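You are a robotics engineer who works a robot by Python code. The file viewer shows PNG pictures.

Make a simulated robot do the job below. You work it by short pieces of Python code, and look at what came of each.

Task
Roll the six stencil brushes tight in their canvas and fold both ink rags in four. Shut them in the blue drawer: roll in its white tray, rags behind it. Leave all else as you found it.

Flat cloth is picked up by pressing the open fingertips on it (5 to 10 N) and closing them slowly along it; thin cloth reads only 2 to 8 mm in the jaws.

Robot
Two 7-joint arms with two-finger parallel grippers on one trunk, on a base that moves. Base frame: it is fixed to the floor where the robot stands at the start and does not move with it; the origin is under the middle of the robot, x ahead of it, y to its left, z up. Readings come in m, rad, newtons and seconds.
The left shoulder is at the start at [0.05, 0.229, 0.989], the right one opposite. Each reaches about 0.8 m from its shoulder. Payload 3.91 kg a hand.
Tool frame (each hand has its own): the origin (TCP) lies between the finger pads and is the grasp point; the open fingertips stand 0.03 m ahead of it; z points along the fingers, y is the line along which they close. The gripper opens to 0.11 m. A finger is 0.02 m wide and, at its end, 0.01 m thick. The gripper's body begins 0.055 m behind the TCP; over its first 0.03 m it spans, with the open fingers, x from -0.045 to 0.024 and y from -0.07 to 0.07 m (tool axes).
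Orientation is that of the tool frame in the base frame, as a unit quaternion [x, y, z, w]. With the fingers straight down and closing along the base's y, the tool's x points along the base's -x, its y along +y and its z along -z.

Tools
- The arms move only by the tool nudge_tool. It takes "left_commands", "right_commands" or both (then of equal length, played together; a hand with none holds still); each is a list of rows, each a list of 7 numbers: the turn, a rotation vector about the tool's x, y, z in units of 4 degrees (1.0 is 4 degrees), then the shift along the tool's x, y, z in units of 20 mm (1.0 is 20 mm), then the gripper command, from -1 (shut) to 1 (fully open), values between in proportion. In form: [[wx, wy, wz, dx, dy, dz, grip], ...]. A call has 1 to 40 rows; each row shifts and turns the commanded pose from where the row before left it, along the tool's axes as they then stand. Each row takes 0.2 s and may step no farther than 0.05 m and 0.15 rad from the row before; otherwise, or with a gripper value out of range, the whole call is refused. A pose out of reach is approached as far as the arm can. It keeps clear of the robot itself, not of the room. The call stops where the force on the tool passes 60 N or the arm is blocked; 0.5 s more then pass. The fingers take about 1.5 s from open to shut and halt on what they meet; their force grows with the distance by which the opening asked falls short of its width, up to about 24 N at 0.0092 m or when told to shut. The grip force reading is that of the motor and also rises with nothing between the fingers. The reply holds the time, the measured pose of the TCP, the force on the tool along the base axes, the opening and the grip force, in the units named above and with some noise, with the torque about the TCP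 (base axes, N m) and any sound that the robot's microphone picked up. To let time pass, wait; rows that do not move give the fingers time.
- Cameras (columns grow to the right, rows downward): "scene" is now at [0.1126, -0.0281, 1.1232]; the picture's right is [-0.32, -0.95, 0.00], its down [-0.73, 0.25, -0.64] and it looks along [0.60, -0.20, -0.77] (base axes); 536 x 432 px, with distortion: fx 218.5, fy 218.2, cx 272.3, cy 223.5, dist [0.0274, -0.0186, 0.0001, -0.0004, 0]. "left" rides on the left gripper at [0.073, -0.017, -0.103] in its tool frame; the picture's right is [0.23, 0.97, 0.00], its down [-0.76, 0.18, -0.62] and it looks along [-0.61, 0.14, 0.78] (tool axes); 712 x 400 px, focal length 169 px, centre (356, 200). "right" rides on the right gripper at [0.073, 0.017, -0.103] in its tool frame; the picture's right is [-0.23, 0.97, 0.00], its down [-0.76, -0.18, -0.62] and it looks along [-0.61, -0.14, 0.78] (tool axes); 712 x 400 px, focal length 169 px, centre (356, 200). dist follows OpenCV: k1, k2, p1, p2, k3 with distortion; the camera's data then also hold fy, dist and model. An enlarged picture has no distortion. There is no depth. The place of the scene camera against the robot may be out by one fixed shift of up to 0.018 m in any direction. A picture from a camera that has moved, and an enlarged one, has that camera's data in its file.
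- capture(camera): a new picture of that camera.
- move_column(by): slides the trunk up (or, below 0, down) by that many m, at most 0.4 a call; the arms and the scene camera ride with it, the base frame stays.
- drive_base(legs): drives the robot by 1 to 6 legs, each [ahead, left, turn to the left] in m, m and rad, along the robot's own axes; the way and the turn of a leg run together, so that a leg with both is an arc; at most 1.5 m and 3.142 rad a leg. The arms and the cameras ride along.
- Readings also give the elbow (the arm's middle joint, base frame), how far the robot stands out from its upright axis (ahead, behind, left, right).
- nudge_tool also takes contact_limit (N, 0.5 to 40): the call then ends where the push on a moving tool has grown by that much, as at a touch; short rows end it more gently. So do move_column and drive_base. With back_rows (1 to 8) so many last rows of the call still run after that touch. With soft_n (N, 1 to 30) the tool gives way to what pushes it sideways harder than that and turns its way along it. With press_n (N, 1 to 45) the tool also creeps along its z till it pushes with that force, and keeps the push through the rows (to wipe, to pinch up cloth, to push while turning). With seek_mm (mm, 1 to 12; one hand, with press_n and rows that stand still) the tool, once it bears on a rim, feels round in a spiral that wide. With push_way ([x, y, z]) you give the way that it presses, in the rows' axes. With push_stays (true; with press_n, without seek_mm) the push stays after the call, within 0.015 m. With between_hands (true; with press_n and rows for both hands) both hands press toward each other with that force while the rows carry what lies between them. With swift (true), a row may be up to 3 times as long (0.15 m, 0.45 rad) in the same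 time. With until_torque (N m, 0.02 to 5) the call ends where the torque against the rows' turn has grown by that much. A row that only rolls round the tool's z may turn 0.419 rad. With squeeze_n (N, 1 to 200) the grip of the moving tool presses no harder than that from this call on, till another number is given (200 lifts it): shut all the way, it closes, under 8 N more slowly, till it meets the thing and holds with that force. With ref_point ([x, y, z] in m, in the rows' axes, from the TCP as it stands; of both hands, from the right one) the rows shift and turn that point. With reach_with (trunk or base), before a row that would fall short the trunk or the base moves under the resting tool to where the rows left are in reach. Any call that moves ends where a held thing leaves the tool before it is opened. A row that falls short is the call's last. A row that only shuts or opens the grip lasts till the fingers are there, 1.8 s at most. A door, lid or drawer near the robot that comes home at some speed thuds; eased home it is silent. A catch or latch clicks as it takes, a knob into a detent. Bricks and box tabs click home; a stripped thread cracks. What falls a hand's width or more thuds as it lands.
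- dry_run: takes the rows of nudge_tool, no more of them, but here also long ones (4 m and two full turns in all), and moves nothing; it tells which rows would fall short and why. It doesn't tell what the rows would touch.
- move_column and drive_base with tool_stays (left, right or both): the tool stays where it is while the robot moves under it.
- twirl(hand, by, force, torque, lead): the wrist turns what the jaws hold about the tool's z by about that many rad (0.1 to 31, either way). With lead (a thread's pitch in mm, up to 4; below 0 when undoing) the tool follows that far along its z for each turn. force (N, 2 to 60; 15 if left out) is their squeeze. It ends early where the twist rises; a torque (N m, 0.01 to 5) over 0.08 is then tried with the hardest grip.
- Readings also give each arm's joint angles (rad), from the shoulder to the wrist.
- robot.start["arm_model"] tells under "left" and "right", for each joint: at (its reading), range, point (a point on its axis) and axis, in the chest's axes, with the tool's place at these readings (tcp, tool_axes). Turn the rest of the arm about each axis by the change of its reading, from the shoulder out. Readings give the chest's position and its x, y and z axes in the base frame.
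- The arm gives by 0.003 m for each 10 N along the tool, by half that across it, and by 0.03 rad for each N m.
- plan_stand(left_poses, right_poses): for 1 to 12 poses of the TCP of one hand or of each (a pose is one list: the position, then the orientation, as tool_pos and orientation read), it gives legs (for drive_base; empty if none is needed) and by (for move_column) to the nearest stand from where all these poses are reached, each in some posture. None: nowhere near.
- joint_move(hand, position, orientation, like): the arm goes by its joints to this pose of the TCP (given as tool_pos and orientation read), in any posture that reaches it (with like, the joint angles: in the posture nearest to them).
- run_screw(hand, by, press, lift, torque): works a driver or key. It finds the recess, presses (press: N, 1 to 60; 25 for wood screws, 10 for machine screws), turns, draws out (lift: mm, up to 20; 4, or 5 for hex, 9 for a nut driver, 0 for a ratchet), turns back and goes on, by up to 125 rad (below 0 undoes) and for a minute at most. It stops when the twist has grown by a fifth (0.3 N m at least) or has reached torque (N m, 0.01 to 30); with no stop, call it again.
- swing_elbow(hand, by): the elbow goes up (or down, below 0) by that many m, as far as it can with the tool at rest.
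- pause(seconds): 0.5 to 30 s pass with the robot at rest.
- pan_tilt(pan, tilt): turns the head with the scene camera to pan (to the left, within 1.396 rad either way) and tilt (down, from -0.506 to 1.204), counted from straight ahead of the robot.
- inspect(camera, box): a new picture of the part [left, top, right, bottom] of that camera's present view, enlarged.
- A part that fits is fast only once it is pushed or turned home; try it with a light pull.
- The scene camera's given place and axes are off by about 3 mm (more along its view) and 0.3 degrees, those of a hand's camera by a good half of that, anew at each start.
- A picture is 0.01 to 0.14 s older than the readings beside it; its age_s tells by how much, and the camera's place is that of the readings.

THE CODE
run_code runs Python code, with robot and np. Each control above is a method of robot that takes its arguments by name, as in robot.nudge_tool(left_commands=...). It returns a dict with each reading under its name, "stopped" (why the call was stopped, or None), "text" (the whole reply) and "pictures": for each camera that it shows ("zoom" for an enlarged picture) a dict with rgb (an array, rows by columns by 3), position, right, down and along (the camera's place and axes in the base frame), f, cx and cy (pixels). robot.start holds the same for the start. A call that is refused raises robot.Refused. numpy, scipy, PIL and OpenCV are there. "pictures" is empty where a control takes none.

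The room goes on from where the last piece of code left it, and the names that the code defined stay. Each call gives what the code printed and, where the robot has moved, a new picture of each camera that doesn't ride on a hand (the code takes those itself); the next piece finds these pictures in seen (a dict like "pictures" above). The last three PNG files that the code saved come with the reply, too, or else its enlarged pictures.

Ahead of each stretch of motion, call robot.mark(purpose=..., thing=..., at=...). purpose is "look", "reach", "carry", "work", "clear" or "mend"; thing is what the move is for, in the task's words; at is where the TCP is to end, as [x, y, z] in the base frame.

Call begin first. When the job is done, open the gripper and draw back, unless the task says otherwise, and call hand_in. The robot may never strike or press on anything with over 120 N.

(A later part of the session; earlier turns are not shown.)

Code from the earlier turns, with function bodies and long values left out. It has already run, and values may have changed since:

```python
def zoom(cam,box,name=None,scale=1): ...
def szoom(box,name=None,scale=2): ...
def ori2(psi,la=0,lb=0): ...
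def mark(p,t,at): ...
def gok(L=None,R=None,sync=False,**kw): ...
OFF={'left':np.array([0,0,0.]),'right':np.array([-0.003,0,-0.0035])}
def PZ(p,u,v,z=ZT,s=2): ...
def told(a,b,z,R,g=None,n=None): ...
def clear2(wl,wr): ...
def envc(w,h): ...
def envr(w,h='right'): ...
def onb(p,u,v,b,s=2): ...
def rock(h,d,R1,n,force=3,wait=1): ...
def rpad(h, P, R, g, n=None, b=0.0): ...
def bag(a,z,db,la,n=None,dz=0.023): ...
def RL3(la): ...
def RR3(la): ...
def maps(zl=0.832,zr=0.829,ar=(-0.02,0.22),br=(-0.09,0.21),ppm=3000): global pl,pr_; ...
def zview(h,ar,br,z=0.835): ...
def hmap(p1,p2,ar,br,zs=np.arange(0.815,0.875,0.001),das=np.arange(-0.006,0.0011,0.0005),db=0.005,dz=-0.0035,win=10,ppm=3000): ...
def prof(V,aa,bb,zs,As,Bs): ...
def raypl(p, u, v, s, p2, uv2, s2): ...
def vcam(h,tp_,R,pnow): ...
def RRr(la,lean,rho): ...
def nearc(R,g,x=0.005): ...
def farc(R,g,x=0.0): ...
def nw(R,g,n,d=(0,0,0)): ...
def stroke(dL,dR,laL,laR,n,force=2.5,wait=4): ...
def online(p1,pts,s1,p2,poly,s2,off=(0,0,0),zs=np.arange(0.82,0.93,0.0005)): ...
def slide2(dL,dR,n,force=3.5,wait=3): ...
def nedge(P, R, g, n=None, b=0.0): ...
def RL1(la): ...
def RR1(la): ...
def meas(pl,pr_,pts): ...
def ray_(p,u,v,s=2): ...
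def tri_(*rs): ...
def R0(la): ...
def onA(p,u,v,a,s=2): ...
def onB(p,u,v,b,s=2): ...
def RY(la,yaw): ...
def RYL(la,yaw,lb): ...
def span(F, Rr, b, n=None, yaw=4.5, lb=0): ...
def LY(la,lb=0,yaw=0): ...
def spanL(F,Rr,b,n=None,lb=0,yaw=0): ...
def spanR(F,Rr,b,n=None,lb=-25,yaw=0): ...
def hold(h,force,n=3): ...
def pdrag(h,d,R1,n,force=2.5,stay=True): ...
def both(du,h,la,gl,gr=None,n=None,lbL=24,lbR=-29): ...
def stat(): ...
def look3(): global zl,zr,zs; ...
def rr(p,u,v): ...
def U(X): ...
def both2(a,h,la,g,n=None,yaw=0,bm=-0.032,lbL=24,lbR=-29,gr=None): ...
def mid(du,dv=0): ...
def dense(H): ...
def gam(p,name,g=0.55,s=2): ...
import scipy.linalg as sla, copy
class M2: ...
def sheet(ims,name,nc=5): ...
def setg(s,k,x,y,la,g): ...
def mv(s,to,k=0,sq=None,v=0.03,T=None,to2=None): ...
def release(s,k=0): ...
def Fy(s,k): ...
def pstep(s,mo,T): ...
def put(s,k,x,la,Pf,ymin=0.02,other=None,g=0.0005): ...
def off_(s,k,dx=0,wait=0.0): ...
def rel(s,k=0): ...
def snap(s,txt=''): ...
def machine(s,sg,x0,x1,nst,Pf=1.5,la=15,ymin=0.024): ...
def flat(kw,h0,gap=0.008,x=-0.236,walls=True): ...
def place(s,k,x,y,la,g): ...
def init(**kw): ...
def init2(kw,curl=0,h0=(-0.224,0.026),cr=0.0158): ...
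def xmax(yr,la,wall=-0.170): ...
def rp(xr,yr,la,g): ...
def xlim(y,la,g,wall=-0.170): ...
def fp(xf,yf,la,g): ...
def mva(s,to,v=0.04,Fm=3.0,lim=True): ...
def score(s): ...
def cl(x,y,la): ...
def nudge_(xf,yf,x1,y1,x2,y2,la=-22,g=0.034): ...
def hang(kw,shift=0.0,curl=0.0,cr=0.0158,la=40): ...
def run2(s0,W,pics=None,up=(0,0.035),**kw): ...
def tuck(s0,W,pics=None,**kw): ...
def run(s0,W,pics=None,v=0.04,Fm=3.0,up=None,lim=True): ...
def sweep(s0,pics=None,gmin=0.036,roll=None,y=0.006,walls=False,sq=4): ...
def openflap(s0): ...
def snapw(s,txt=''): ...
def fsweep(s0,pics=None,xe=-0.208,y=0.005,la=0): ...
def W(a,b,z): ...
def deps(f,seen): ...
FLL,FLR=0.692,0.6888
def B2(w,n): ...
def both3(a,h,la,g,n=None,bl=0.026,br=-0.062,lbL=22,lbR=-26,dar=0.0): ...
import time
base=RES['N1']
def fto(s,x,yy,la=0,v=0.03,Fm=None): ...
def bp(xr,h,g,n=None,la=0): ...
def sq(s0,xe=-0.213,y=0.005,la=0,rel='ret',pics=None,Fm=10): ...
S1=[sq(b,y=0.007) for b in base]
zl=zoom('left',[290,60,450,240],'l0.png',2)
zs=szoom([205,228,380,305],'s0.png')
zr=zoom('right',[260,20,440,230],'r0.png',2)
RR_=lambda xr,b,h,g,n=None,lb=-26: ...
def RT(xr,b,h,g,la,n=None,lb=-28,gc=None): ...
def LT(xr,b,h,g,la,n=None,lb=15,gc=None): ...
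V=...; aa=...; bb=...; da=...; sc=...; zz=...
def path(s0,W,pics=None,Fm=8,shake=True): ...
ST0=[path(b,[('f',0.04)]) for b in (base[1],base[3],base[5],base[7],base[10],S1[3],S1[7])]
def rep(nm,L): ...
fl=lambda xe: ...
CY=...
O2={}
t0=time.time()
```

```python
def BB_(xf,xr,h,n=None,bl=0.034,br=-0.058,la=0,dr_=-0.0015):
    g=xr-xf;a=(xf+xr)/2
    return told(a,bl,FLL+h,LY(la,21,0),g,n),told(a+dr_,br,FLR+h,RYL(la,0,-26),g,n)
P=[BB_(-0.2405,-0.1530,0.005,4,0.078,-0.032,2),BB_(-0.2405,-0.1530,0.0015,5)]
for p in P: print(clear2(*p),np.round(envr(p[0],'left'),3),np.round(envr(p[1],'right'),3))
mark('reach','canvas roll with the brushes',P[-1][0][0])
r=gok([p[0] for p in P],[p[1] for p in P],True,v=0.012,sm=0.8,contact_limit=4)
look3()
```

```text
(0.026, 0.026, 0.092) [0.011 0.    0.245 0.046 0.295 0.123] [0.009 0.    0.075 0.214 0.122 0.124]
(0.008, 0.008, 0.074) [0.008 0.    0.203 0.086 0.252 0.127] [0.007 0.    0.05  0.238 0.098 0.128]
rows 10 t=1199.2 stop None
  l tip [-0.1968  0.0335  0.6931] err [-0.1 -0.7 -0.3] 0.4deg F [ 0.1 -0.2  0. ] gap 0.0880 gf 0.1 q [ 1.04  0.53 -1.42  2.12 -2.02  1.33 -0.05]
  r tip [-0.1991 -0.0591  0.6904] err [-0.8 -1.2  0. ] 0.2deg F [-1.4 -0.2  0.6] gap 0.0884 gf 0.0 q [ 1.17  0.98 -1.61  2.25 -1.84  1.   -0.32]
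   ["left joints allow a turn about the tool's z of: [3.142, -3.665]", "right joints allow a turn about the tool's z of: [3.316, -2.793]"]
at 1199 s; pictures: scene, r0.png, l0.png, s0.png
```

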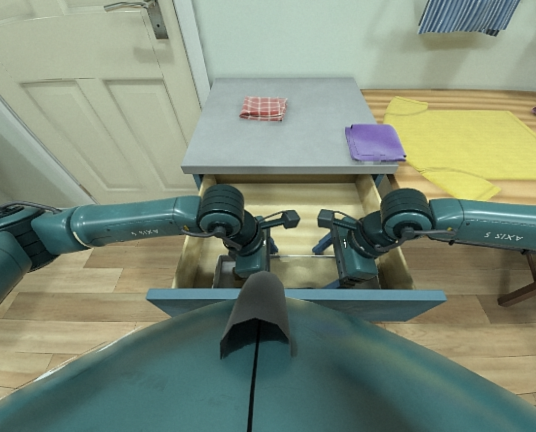

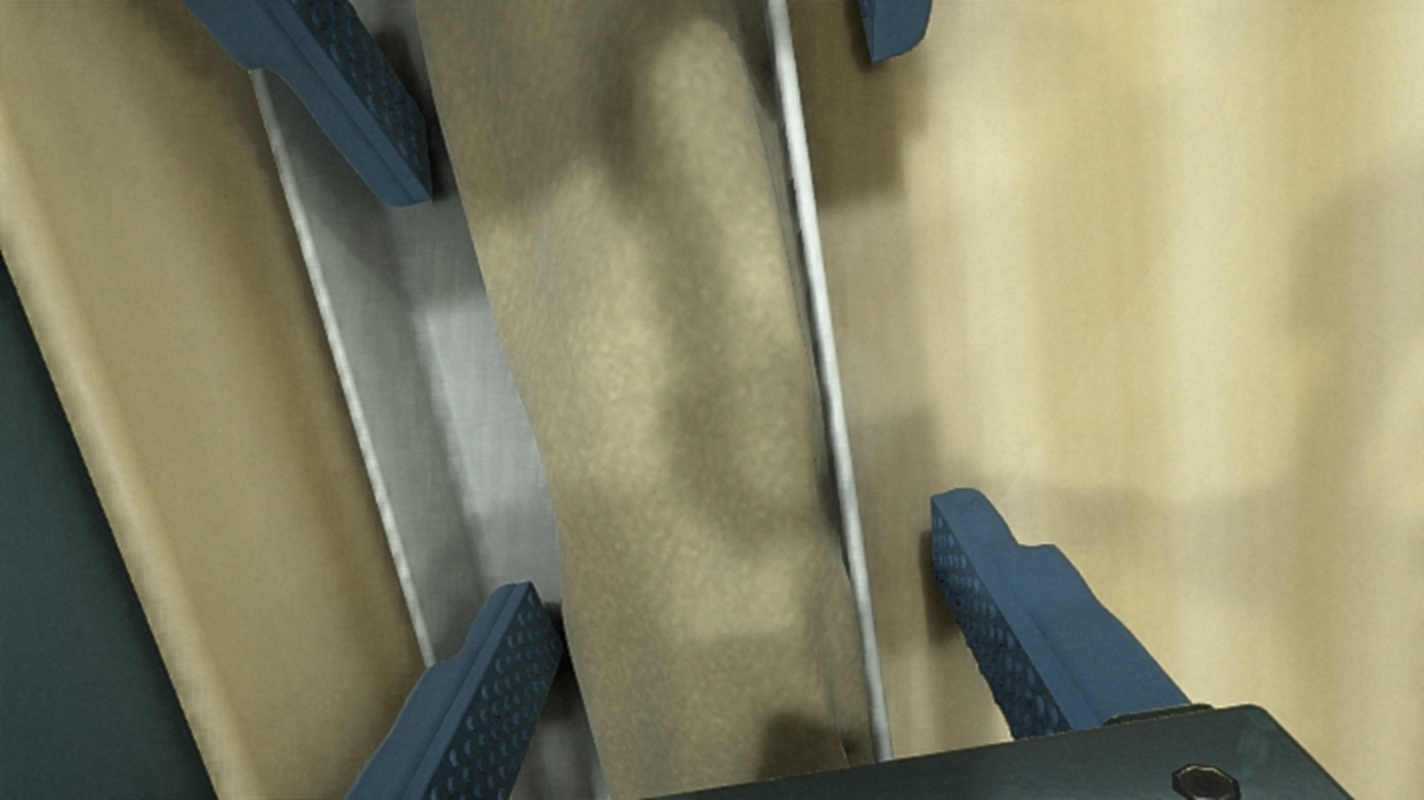

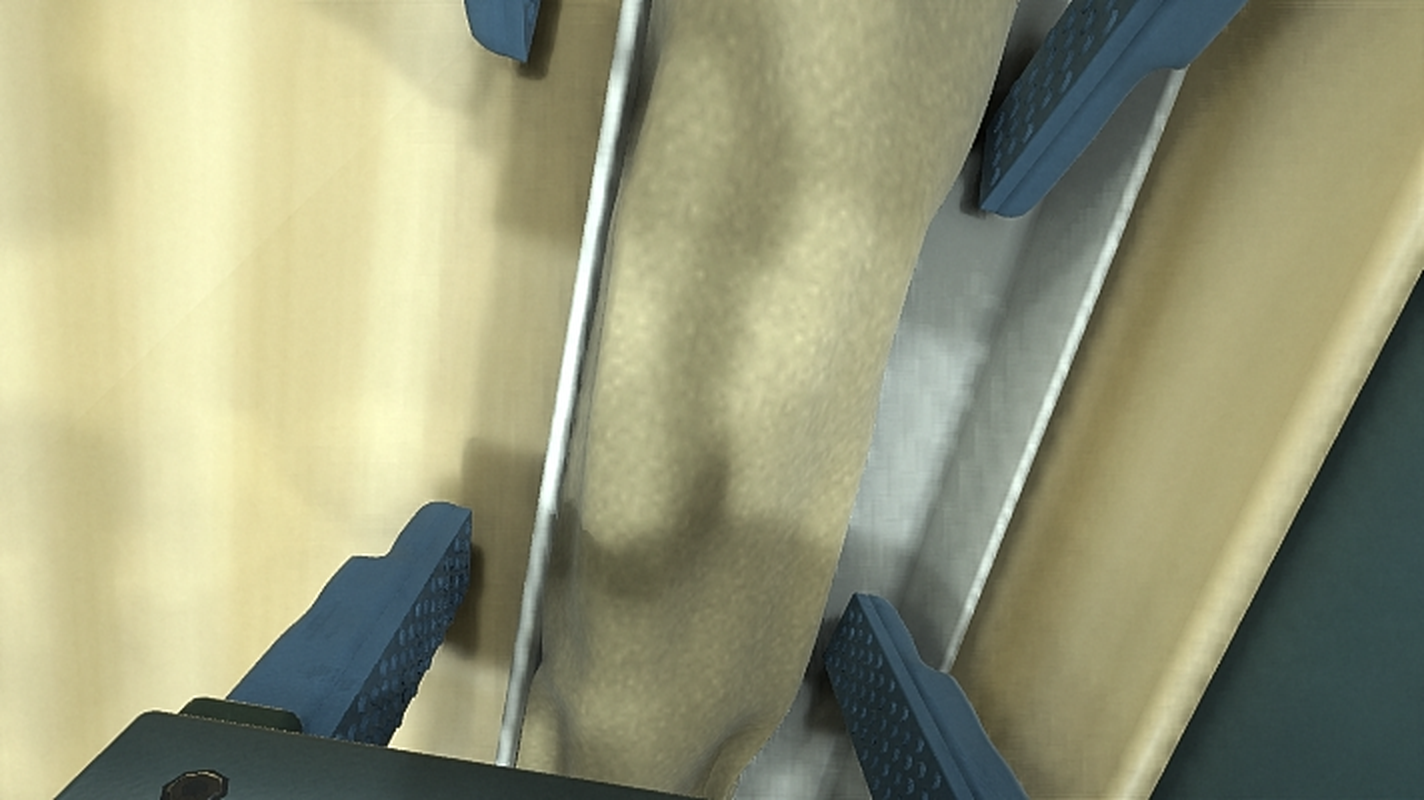

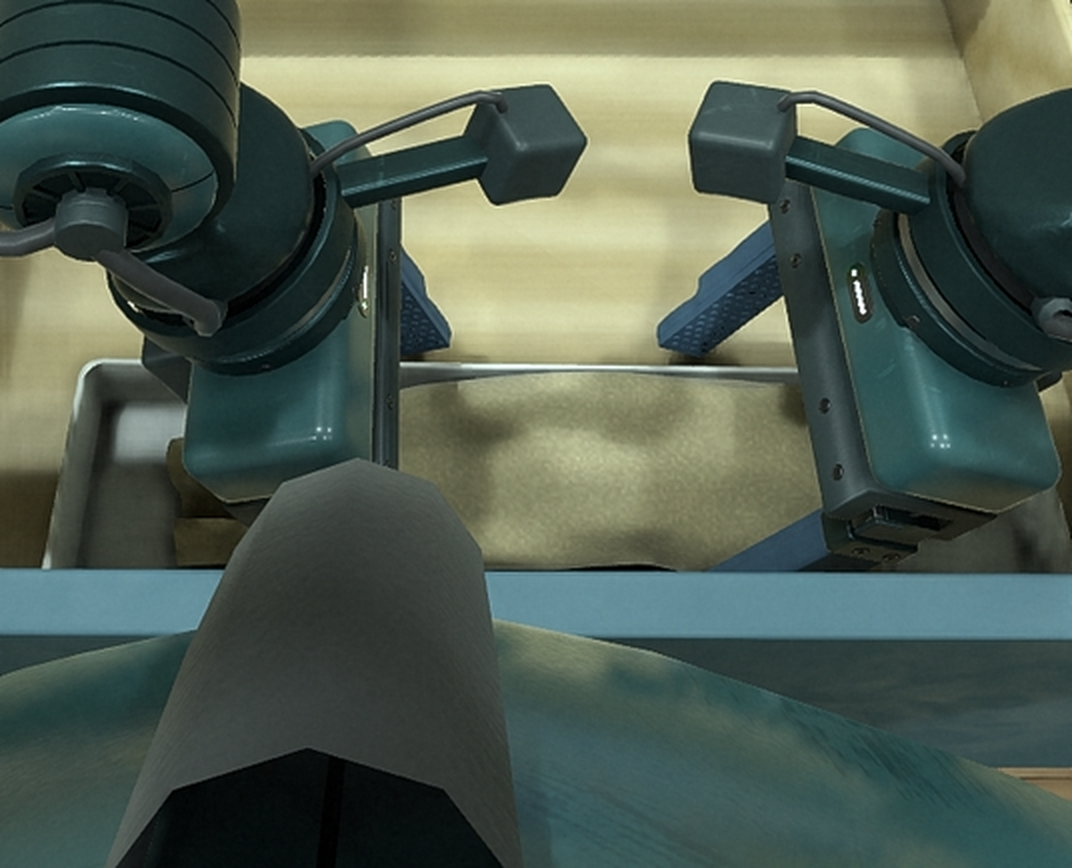

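```python
P=[BB_(-0.2330,-0.1650,0.0006,6),BB_(-0.2060,-0.1660,0.0006,11)]
mark('work','canvas roll with the brushes',P[-1][0][0])
r=gok([p[0] for p in P],[p[1] for p in P],True,v=0.012,sm=0.8)
look3()
```

```text
rows 18 t=1203.7 stop None
  l tip [-0.1859  0.0342  0.6933] err [0.  0.4 0.7] 0.3deg F [ 0.1 -0.3 -0.1] gap 0.0412 gf 0.9 q [ 1.04  0.54 -1.41  2.09 -2.    1.31 -0.09]
  r tip [-0.1867 -0.0583  0.689 ] err [ 0.8 -0.3 -0.4] 0.4deg F [-2.1 -0.4  1.8] gap 0.0414 gf 2.3 q [ 1.19  0.96 -1.62  2.21 -1.81  0.99 -0.34]
   ["left joints allow a turn about the tool's z of: [3.142, -3.665]", "right joints allow a turn about the tool's z of: [3.316, -2.618]"]
at 1205 s; pictures: scene, r0.png, l0.png, s0.png
```

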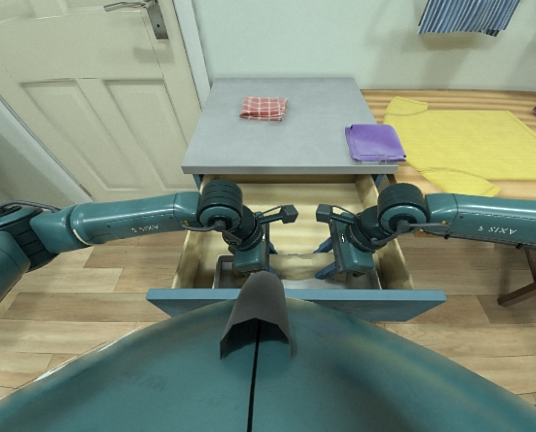

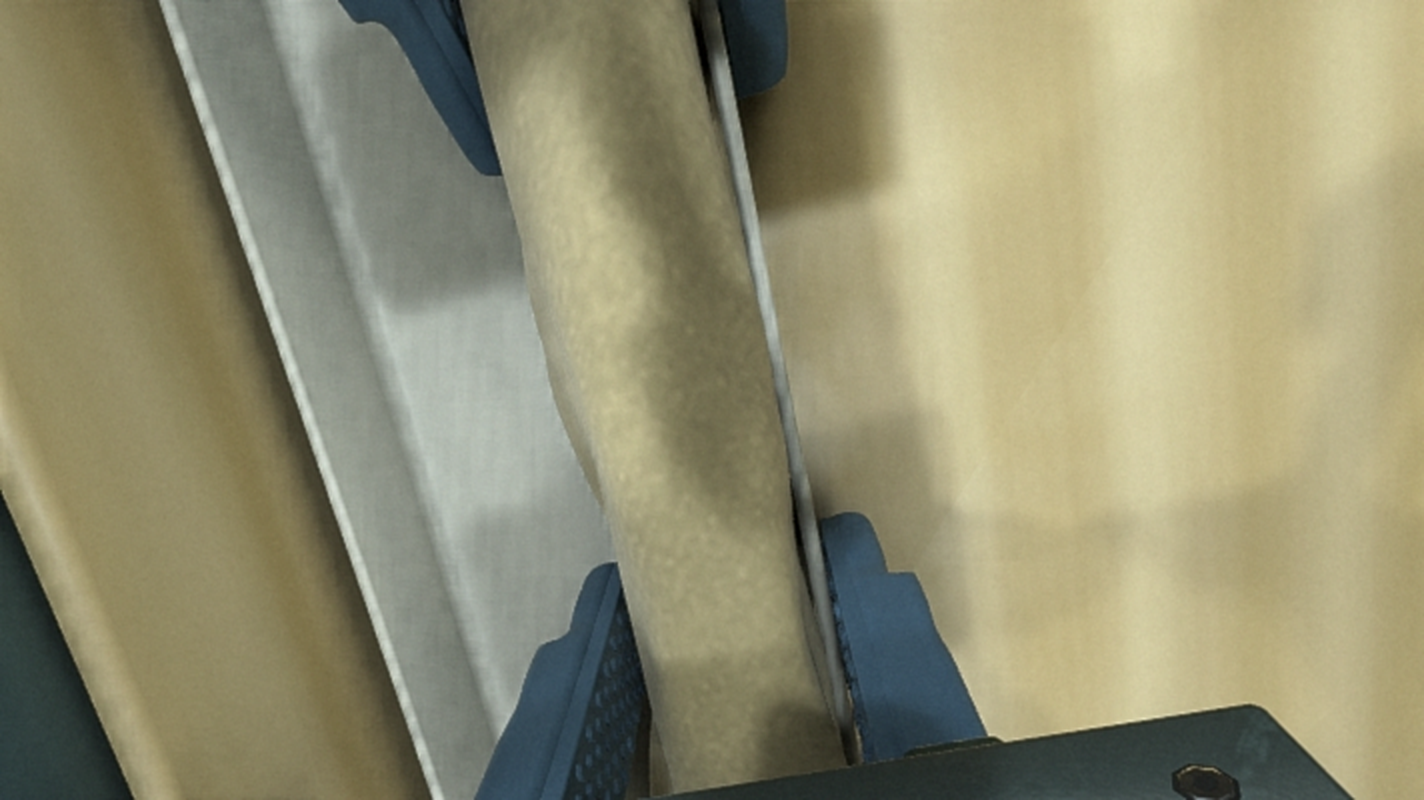

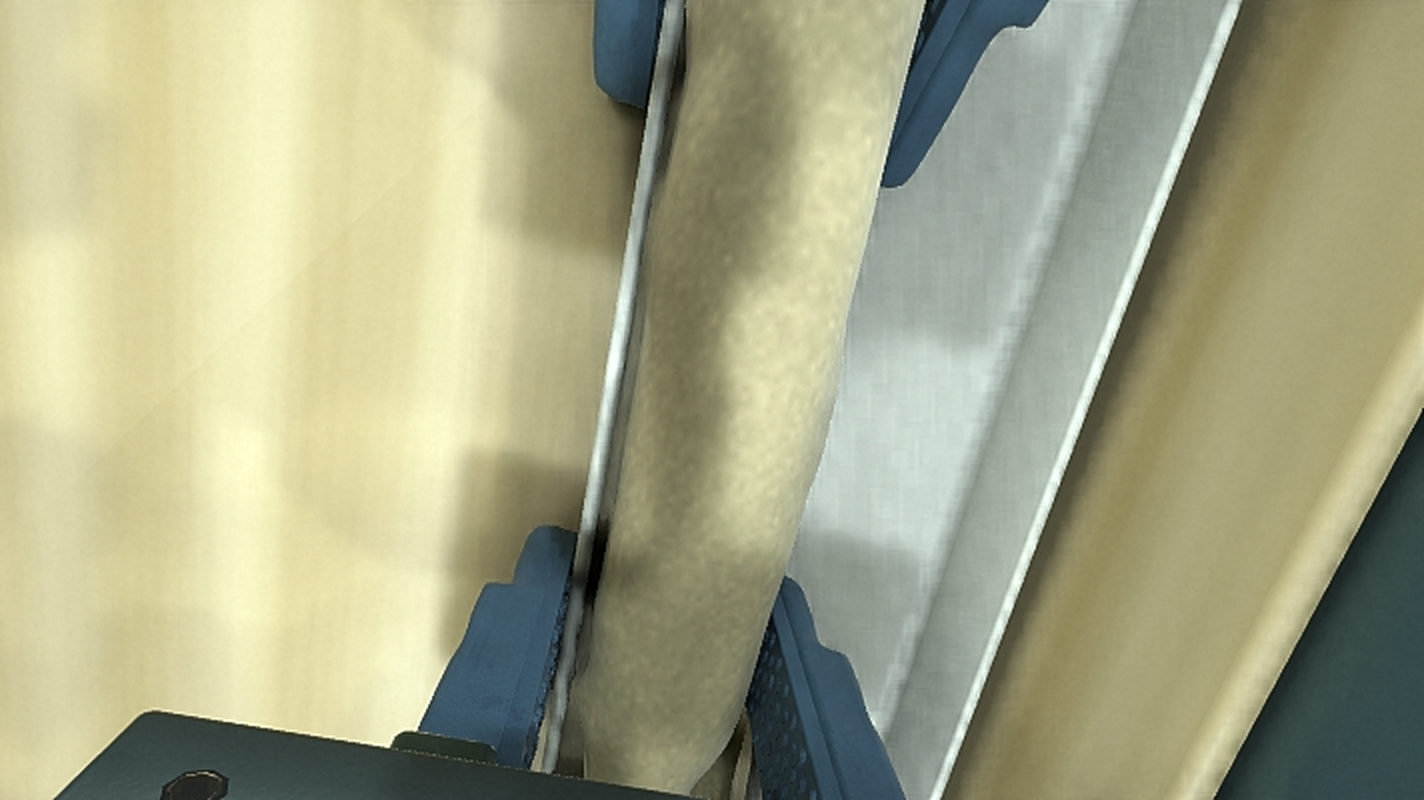

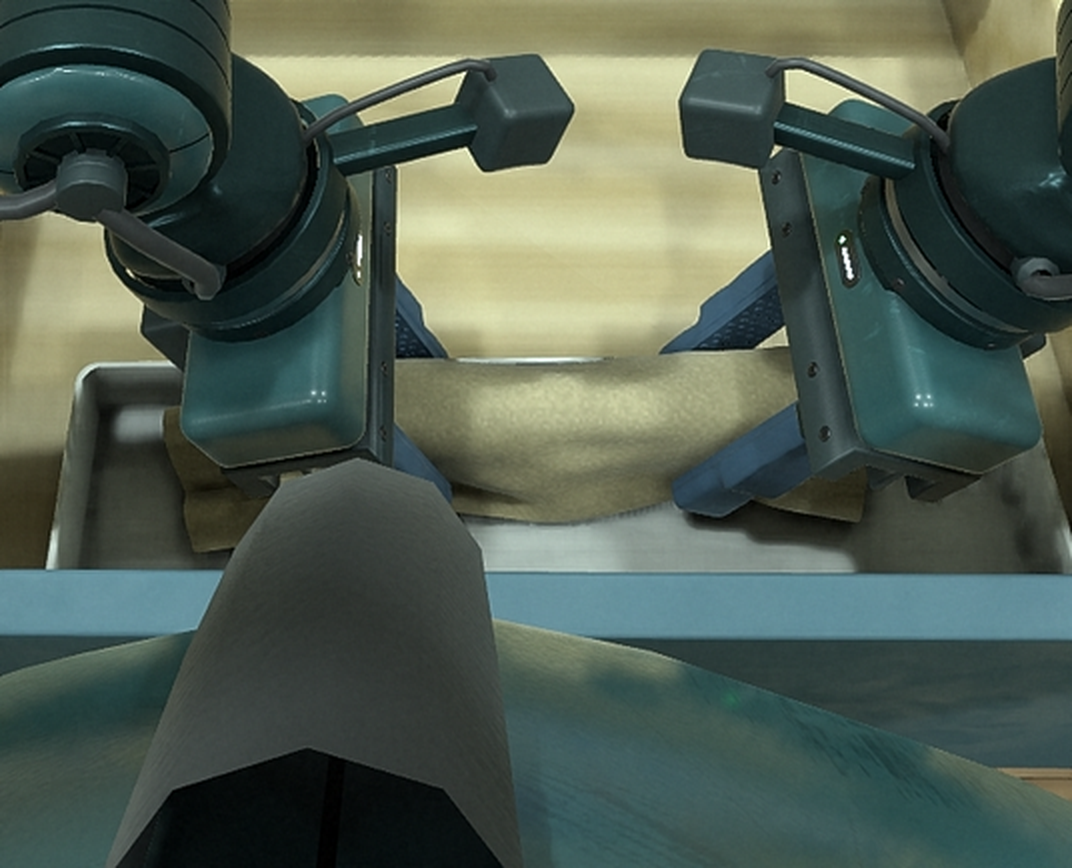

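```python
sc,da,V,aa,bb,zz=hmap(zl,zr,(-0.235,-0.155),(-0.07,0.05),zs=np.arange(0.700,0.760,0.001),das=np.arange(-0.003,-0.0009,0.001),db=0.005,dz=-0.0035)
prof(V,aa,bb,zz,np.arange(-0.215,-0.169,0.005),[-0.045,-0.03,-0.015,0.0,0.015])
P=[BB_(-0.2130,-0.1640,0.0012,5),BB_(-0.2320,-0.1620,0.002,9)]
mark('clear','canvas roll with the brushes',P[-1][0][0])
r=gok([p[0] for p in P],[p[1] for p in P],True,v=0.012,sm=0.8)
look3()
```

```text
a\b      -0.045    -0.030    -0.015     0.000     0.015
-0.215  0.704(3)  0.750(6)  0.760(8)  0.760(8)  0.705(3) 
-0.210  0.760(2)  0.760(4)  0.700(6)  0.700(7)  0.760(5) 
-0.205  0.760(4)  0.760(-1)  0.759(5)  0.704(5)  0.759(5) 
-0.200  0.760(4)  0.700(3)  0.758(5)  0.730(5)  0.711(5) 
-0.195  0.722(2)  0.704(4)  0.758(5)  0.730(6)  0.713(5) 
-0.190  0.728(4)  0.739(6)  0.738(6)  0.739(7)  0.729(6) 
-0.185  0.728(3)  0.747(7)  0.737(7)  0.746(7)  0.716(5) 
-0.180  0.725(5)  0.747(5)  0.740(6)  0.738(7)  0.724(4) 
-0.175  0.700(5)  0.706(5)  0.702(7)  0.729(4)  0.707(5) 
-0.170  0.700(5)  0.703(4)  0.703(9)  0.700(6)  0.700(7) 
rows 15 t=1208.8 stop None
  l tip [-0.1965  0.0339  0.6935] err [ 0.8 -0.2 -0.5] 0.7deg F [ 0.5 -0.3  0.1] gap 0.0683 gf 0.1 q [ 1.03  0.53 -1.42  2.11 -2.    1.33 -0.07]
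  r tip [-0.1983 -0.0581  0.6905] err [ 0.1 -0.1 -0.3] 0.2deg F [-0.9 -0.5  0.6] gap 0.0712 gf 0.0 q [ 1.18  0.98 -1.62  2.25 -1.84  0.99 -0.31]
   ["left joints allow a turn about the tool's z of: [3.142, -3.665]", "right joints allow a turn about the tool's z of: [3.316, -2.793]"]
at 1209 s; pictures: scene, r0.png, l0.png, s0.png
```

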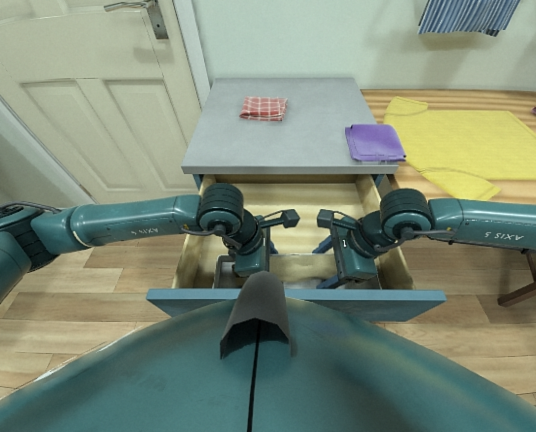

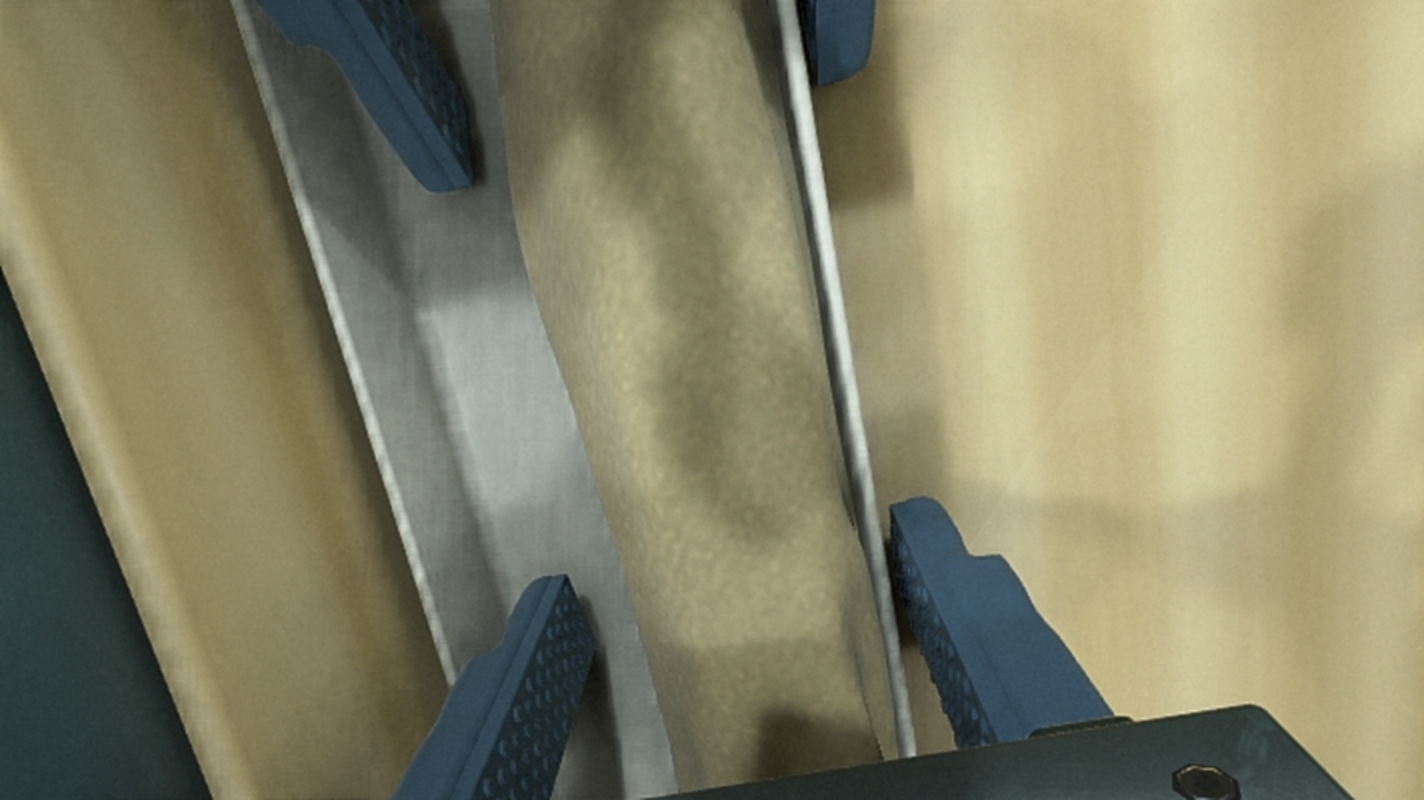

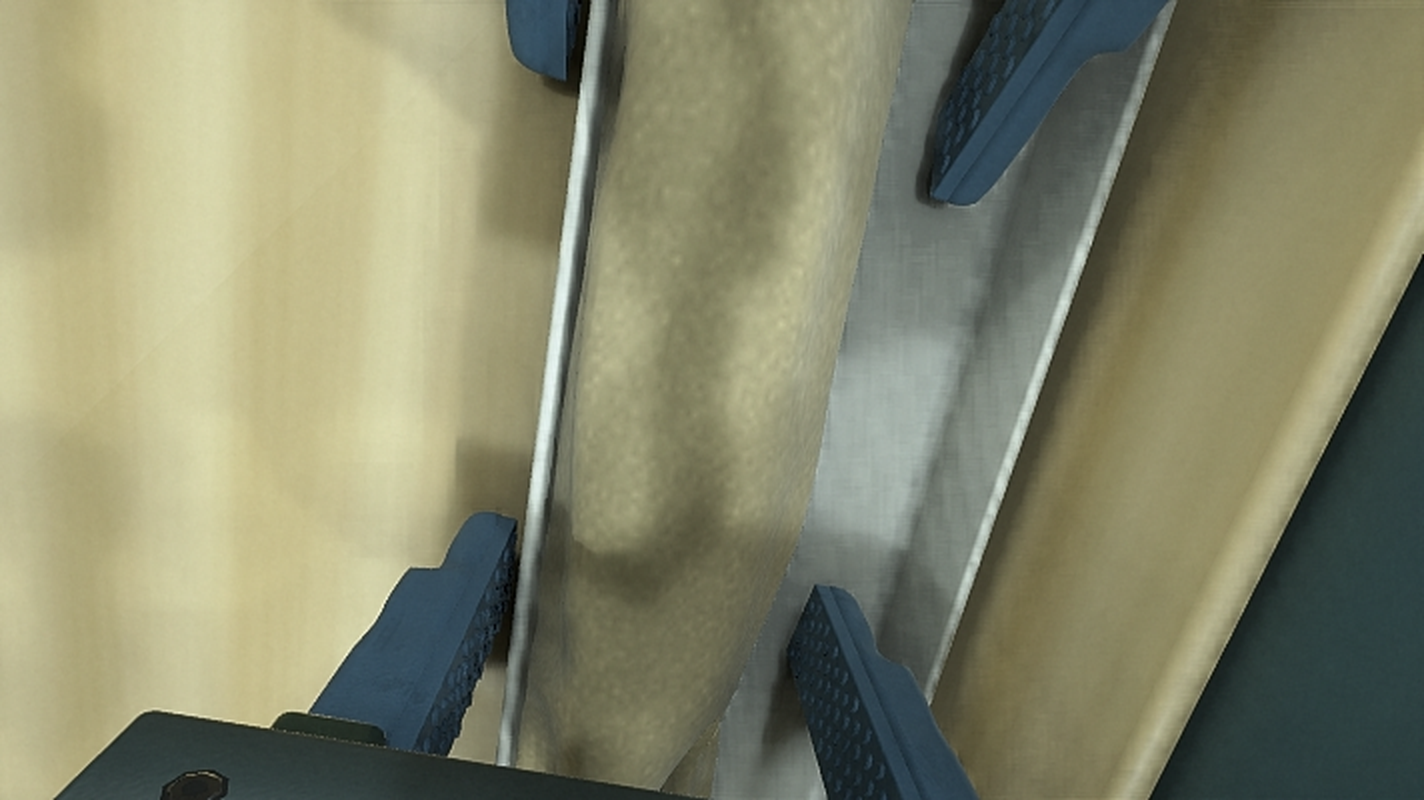

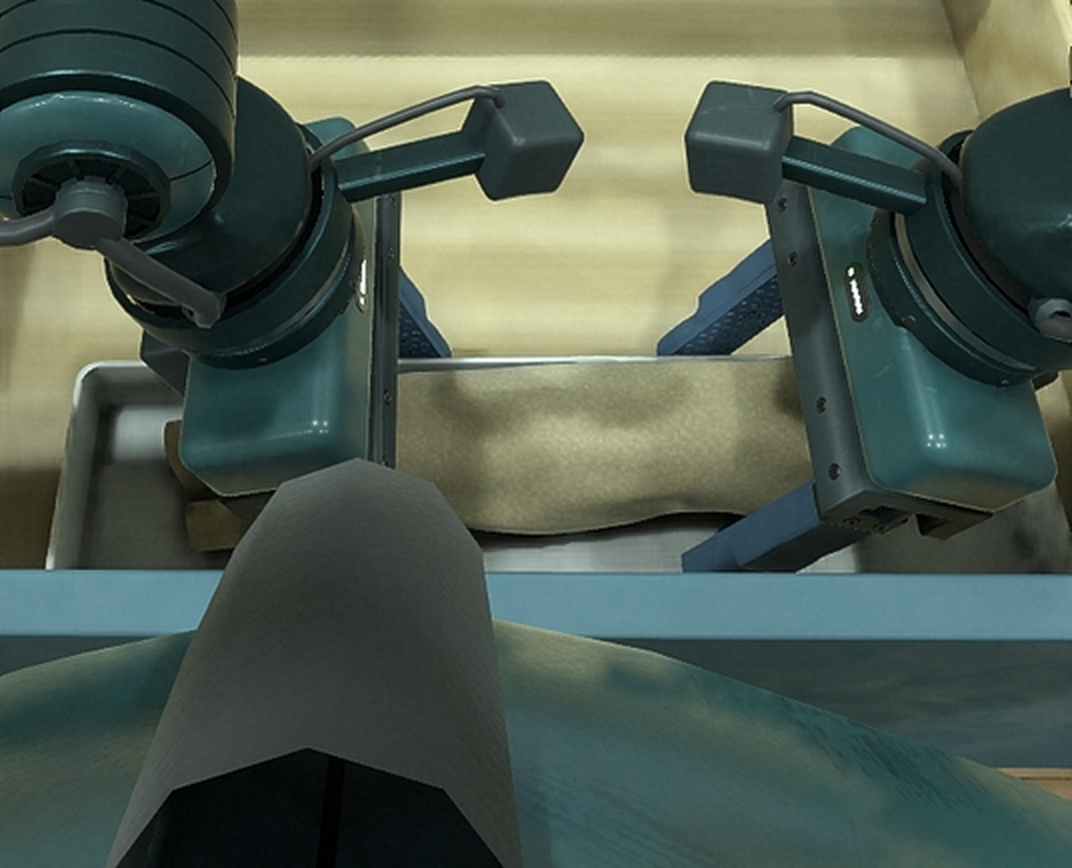

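```python
for z in (0.70,0.708):
    print('l front',z,[np.round(PZ(zl,u,v,z)[:2],4) for u,v in [(912,0),(872,200),(833,380),(800,540),(755,650),(715,780)]])
    print('r front',z,[np.round(PZ(zr,u,v,z-0.003)[:2],4) for u,v in [(492,0),(508,170),(540,310),(595,480),(640,640),(677,790)]])
print('rear rim l',[np.round(PZ(zl,u,v,0.716)[:2],4) for u,v in [(600,0),(568,260),(540,480),(506,760)]])
print('rear rim r',[np.round(PZ(zr,u,v,0.712)[:2],4) for u,v in [(785,0),(830,270),(872,520),(907,750)]])
print('scene',[np.round(PZ(zs,u,v,0.70)[:2],4) for u,v in [(195,550),(550,535),(700,513)]])
sc,da,V,aa,bb,zz=hmap(zl,zr,(-0.235,-0.155),(-0.07,0.05),zs=np.arange(0.700,0.752,0.001),das=np.arange(-0.003,-0.0009,0.001),db=0.005,dz=-0.0035)
prof(V,aa,bb,zz,np.arange(-0.22,-0.164,0.005),[-0.045,-0.03,-0.015,0.0,0.015])
```

```text
l front 0.7 [array([-0.2197, -0.0823]), array([-0.2219, -0.0513]), array([-0.2235, -0.0184]), array([-0.2256,  0.0154]), array([-0.2218,  0.0429]), array([-0.2201,  0.0788])]
r front 0.7 [array([-0.2211,  0.0601]), array([-0.2261,  0.0322]), array([-0.2267,  0.0061]), array([-0.2238, -0.0296]), array([-0.2224, -0.0662]), array([-0.2222, -0.1039])]
l front 0.708 [array([-0.2174, -0.077 ]), array([-0.2195, -0.0477]), array([-0.221 , -0.0167]), array([-0.223 ,  0.0153]), array([-0.2194,  0.0413]), array([-0.2178,  0.0752])]
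r front 0.708 [array([-0.219,  0.054]), array([-0.2237,  0.0277]), array([-0.2242,  0.0029]), array([-0.2215, -0.0307]), array([-0.2202, -0.0654]), array([-0.22 , -0.101])]
rear rim l [array([-0.1658, -0.0587]), array([-0.1664, -0.0228]), array([-0.1669,  0.0144]), array([-0.168 ,  0.0742])]
rear rim r [array([-0.1684,  0.0351]), array([-0.1681, -0.0062]), array([-0.1678, -0.0506]), array([-0.1682, -0.0979])]
scene [array([-0.2322,  0.1101]), array([-0.2267, -0.0099]), array([-0.2188, -0.0618])]
a\b      -0.045    -0.030    -0.015     0.000     0.015
-0.220  0.749(3)  0.752(2)  0.703(8)  0.701(7)  0.750(4) 
-0.215  0.707(1)  0.701(2)  0.709(6)  0.709(3)  0.749(2) 
-0.210  0.710(4)  0.706(6)  0.737(5)  0.715(2)  0.723(5) 
-0.205  0.726(6)  0.731(8)  0.730(6)  0.727(7)  0.727(8) 
-0.200  0.726(6)  0.732(9)  0.731(9)  0.731(8)  0.728(8) 
-0.195  0.726(5)  0.733(9)  0.732(9)  0.732(8)  0.728(8) 
-0.190  0.726(3)  0.733(9)  0.732(9)  0.733(9)  0.726(5) 
-0.185  0.707(2)  0.732(8)  0.732(9)  0.733(9)  0.723(6) 
-0.180  0.722(6)  0.732(8)  0.730(9)  0.731(8)  0.721(6) 
-0.175  0.703(9)  0.725(9)  0.726(9)  0.720(9)  0.713(8) 
-0.170  0.700(9)  0.707(9)  0.713(9)  0.717(9)  0.712(9) 
-0.165  0.700(9)  0.700(9)  0.713(9)  0.719(9)  0.707(9)
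at 1209 s; pictures: none, as the robot has not moved
```

```python
zt=szoom([225,85,415,180],'s1.png')
```

```text
at 1209 s; pictures: s1.png
```

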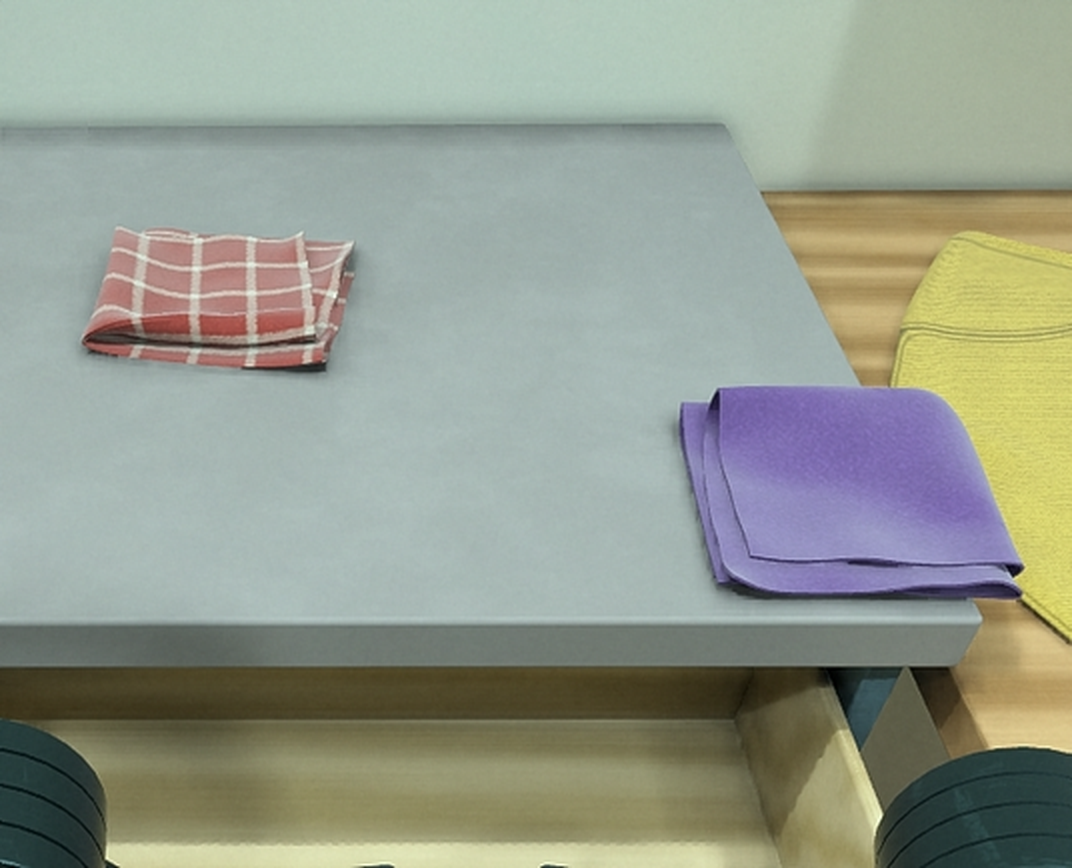

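```python
for nm,(u,v,z) in dict(p_fr_lo=(1020,597,0.824),p_fr_hi=(1022,567,0.838),p_fl_lo=(716,582,0.824),p_fl_hi=(750,557,0.836),p_rl_lo=(681,404,0.826),p_rl_hi=(719,388,0.84),p_rr=(945,392,0.84),r_fl=(84,345,0.828),r_fr_lo=(327,366,0.826),r_fr_hi=(316,335,0.836),r_rl=(117,228,0.832),r_rr_hi=(303,233,0.836),r_rr_lo=(354,242,0.828),corner=(980,612,0.822),floor_rear=(400,719,0.69),floor_rr=(735,719,0.69)).items():
    print(nm,np.round(PZ(zt,u,v,z),4))
print(OFF)
```

```text
p_fr_lo [ 0.0116 -0.2653  0.824 ]
p_fr_hi [ 0.012  -0.2594  0.838 ]
p_fl_lo [ 0.021  -0.1451  0.824 ]
p_fl_hi [ 0.021  -0.1552  0.836 ]
p_rl_lo [ 0.1517 -0.156   0.826 ]
p_rl_hi [ 0.1406 -0.1673  0.84  ]
p_rr [ 0.1374 -0.2689  0.84  ]
r_fl [0.2014 0.1281 0.828 ]
r_fr_lo [0.1855 0.009  0.826 ]
r_fr_hi [0.1956 0.0144 0.836 ]
r_rl [0.3184 0.1202 0.832 ]
r_rr_hi [0.3034 0.0191 0.836 ]
r_rr_lo [ 0.3113 -0.009   0.828 ]
corner [ 0.0047 -0.2478  0.822 ]
floor_rear [ 0.0846 -0.0318  0.69  ]
floor_rr [ 0.0849 -0.2074  0.69  ]
{'left': array([0., 0., 0.]), 'right': array([-0.003 ,  0.    , -0.0035])}
at 1209 s; pictures: none, as the robot has not moved
```

```python
p0=BB_(-0.2320,-0.1620,0.030);p1=BB_(-0.2300,-0.1600,0.065)
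L=[p0[0],p1[0],told(-0.165,0.105,0.835,ori2(-78,-4,22),0.055)]
R=[p0[1],p1[1],told(-0.165,-0.125,0.832,ori2(78,-2,-30),0.055)]
for a,b in zip(L,R): print(clear2(a,b),envr(a,'left'),envr(b,'right'))
mark('clear','canvas roll with the brushes',R[-1][0])
r=gok(L,R,True,v=0.02,sm=1.2)
zr=zoom('right',[230,0,480,230],'r0.png',2)
zl=zoom('left',[240,0,490,230],'l0.png',2)
zs=szoom([205,228,380,305],'s0.png')
```

```text
(0.008, 0.008, 0.074) [0.008, 0.015, 0.214, 0.096, 0.26, 0.127] [0.007, 0.013, 0.063, 0.248, 0.11, 0.128]
(0.008, 0.008, 0.074) [0.03, 0.017, 0.23, 0.108, 0.273, 0.125] [0.028, 0.015, 0.078, 0.254, 0.125, 0.126]
(0.158, 0.158, 0.197) [0.077, 0.08, 0.3, 0.102, 0.356, 0.122] [0.077, 0.079, 0.082, 0.321, 0.106, 0.117]
rows 10 t=1211.3 stop None
  l tip [-0.1666  0.1056  0.8353] err [-1.8  0.6  0.3] 0.5deg F [ 0.1 -0.4 -0.1] gap 0.0563 gf 0.1 q [ 1.24  0.75 -1.12  2.25 -1.64  1.5   0.06]
  r tip [-0.1646 -0.125   0.8328] err [0.5 0.1 0.8] 0.2deg F [-1.1 -0.2  0.5] gap 0.0563 gf 0.1 q [ 1.44  1.24 -1.39  2.24 -1.3   1.19 -0.41]
   ["left joints allow a turn about the tool's z of: [2.967, -2.967]", "right joints allow a turn about the tool's z of: [3.316, -2.618]"]
at 1211 s; pictures: scene, r0.png, l0.png, s0.png
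```

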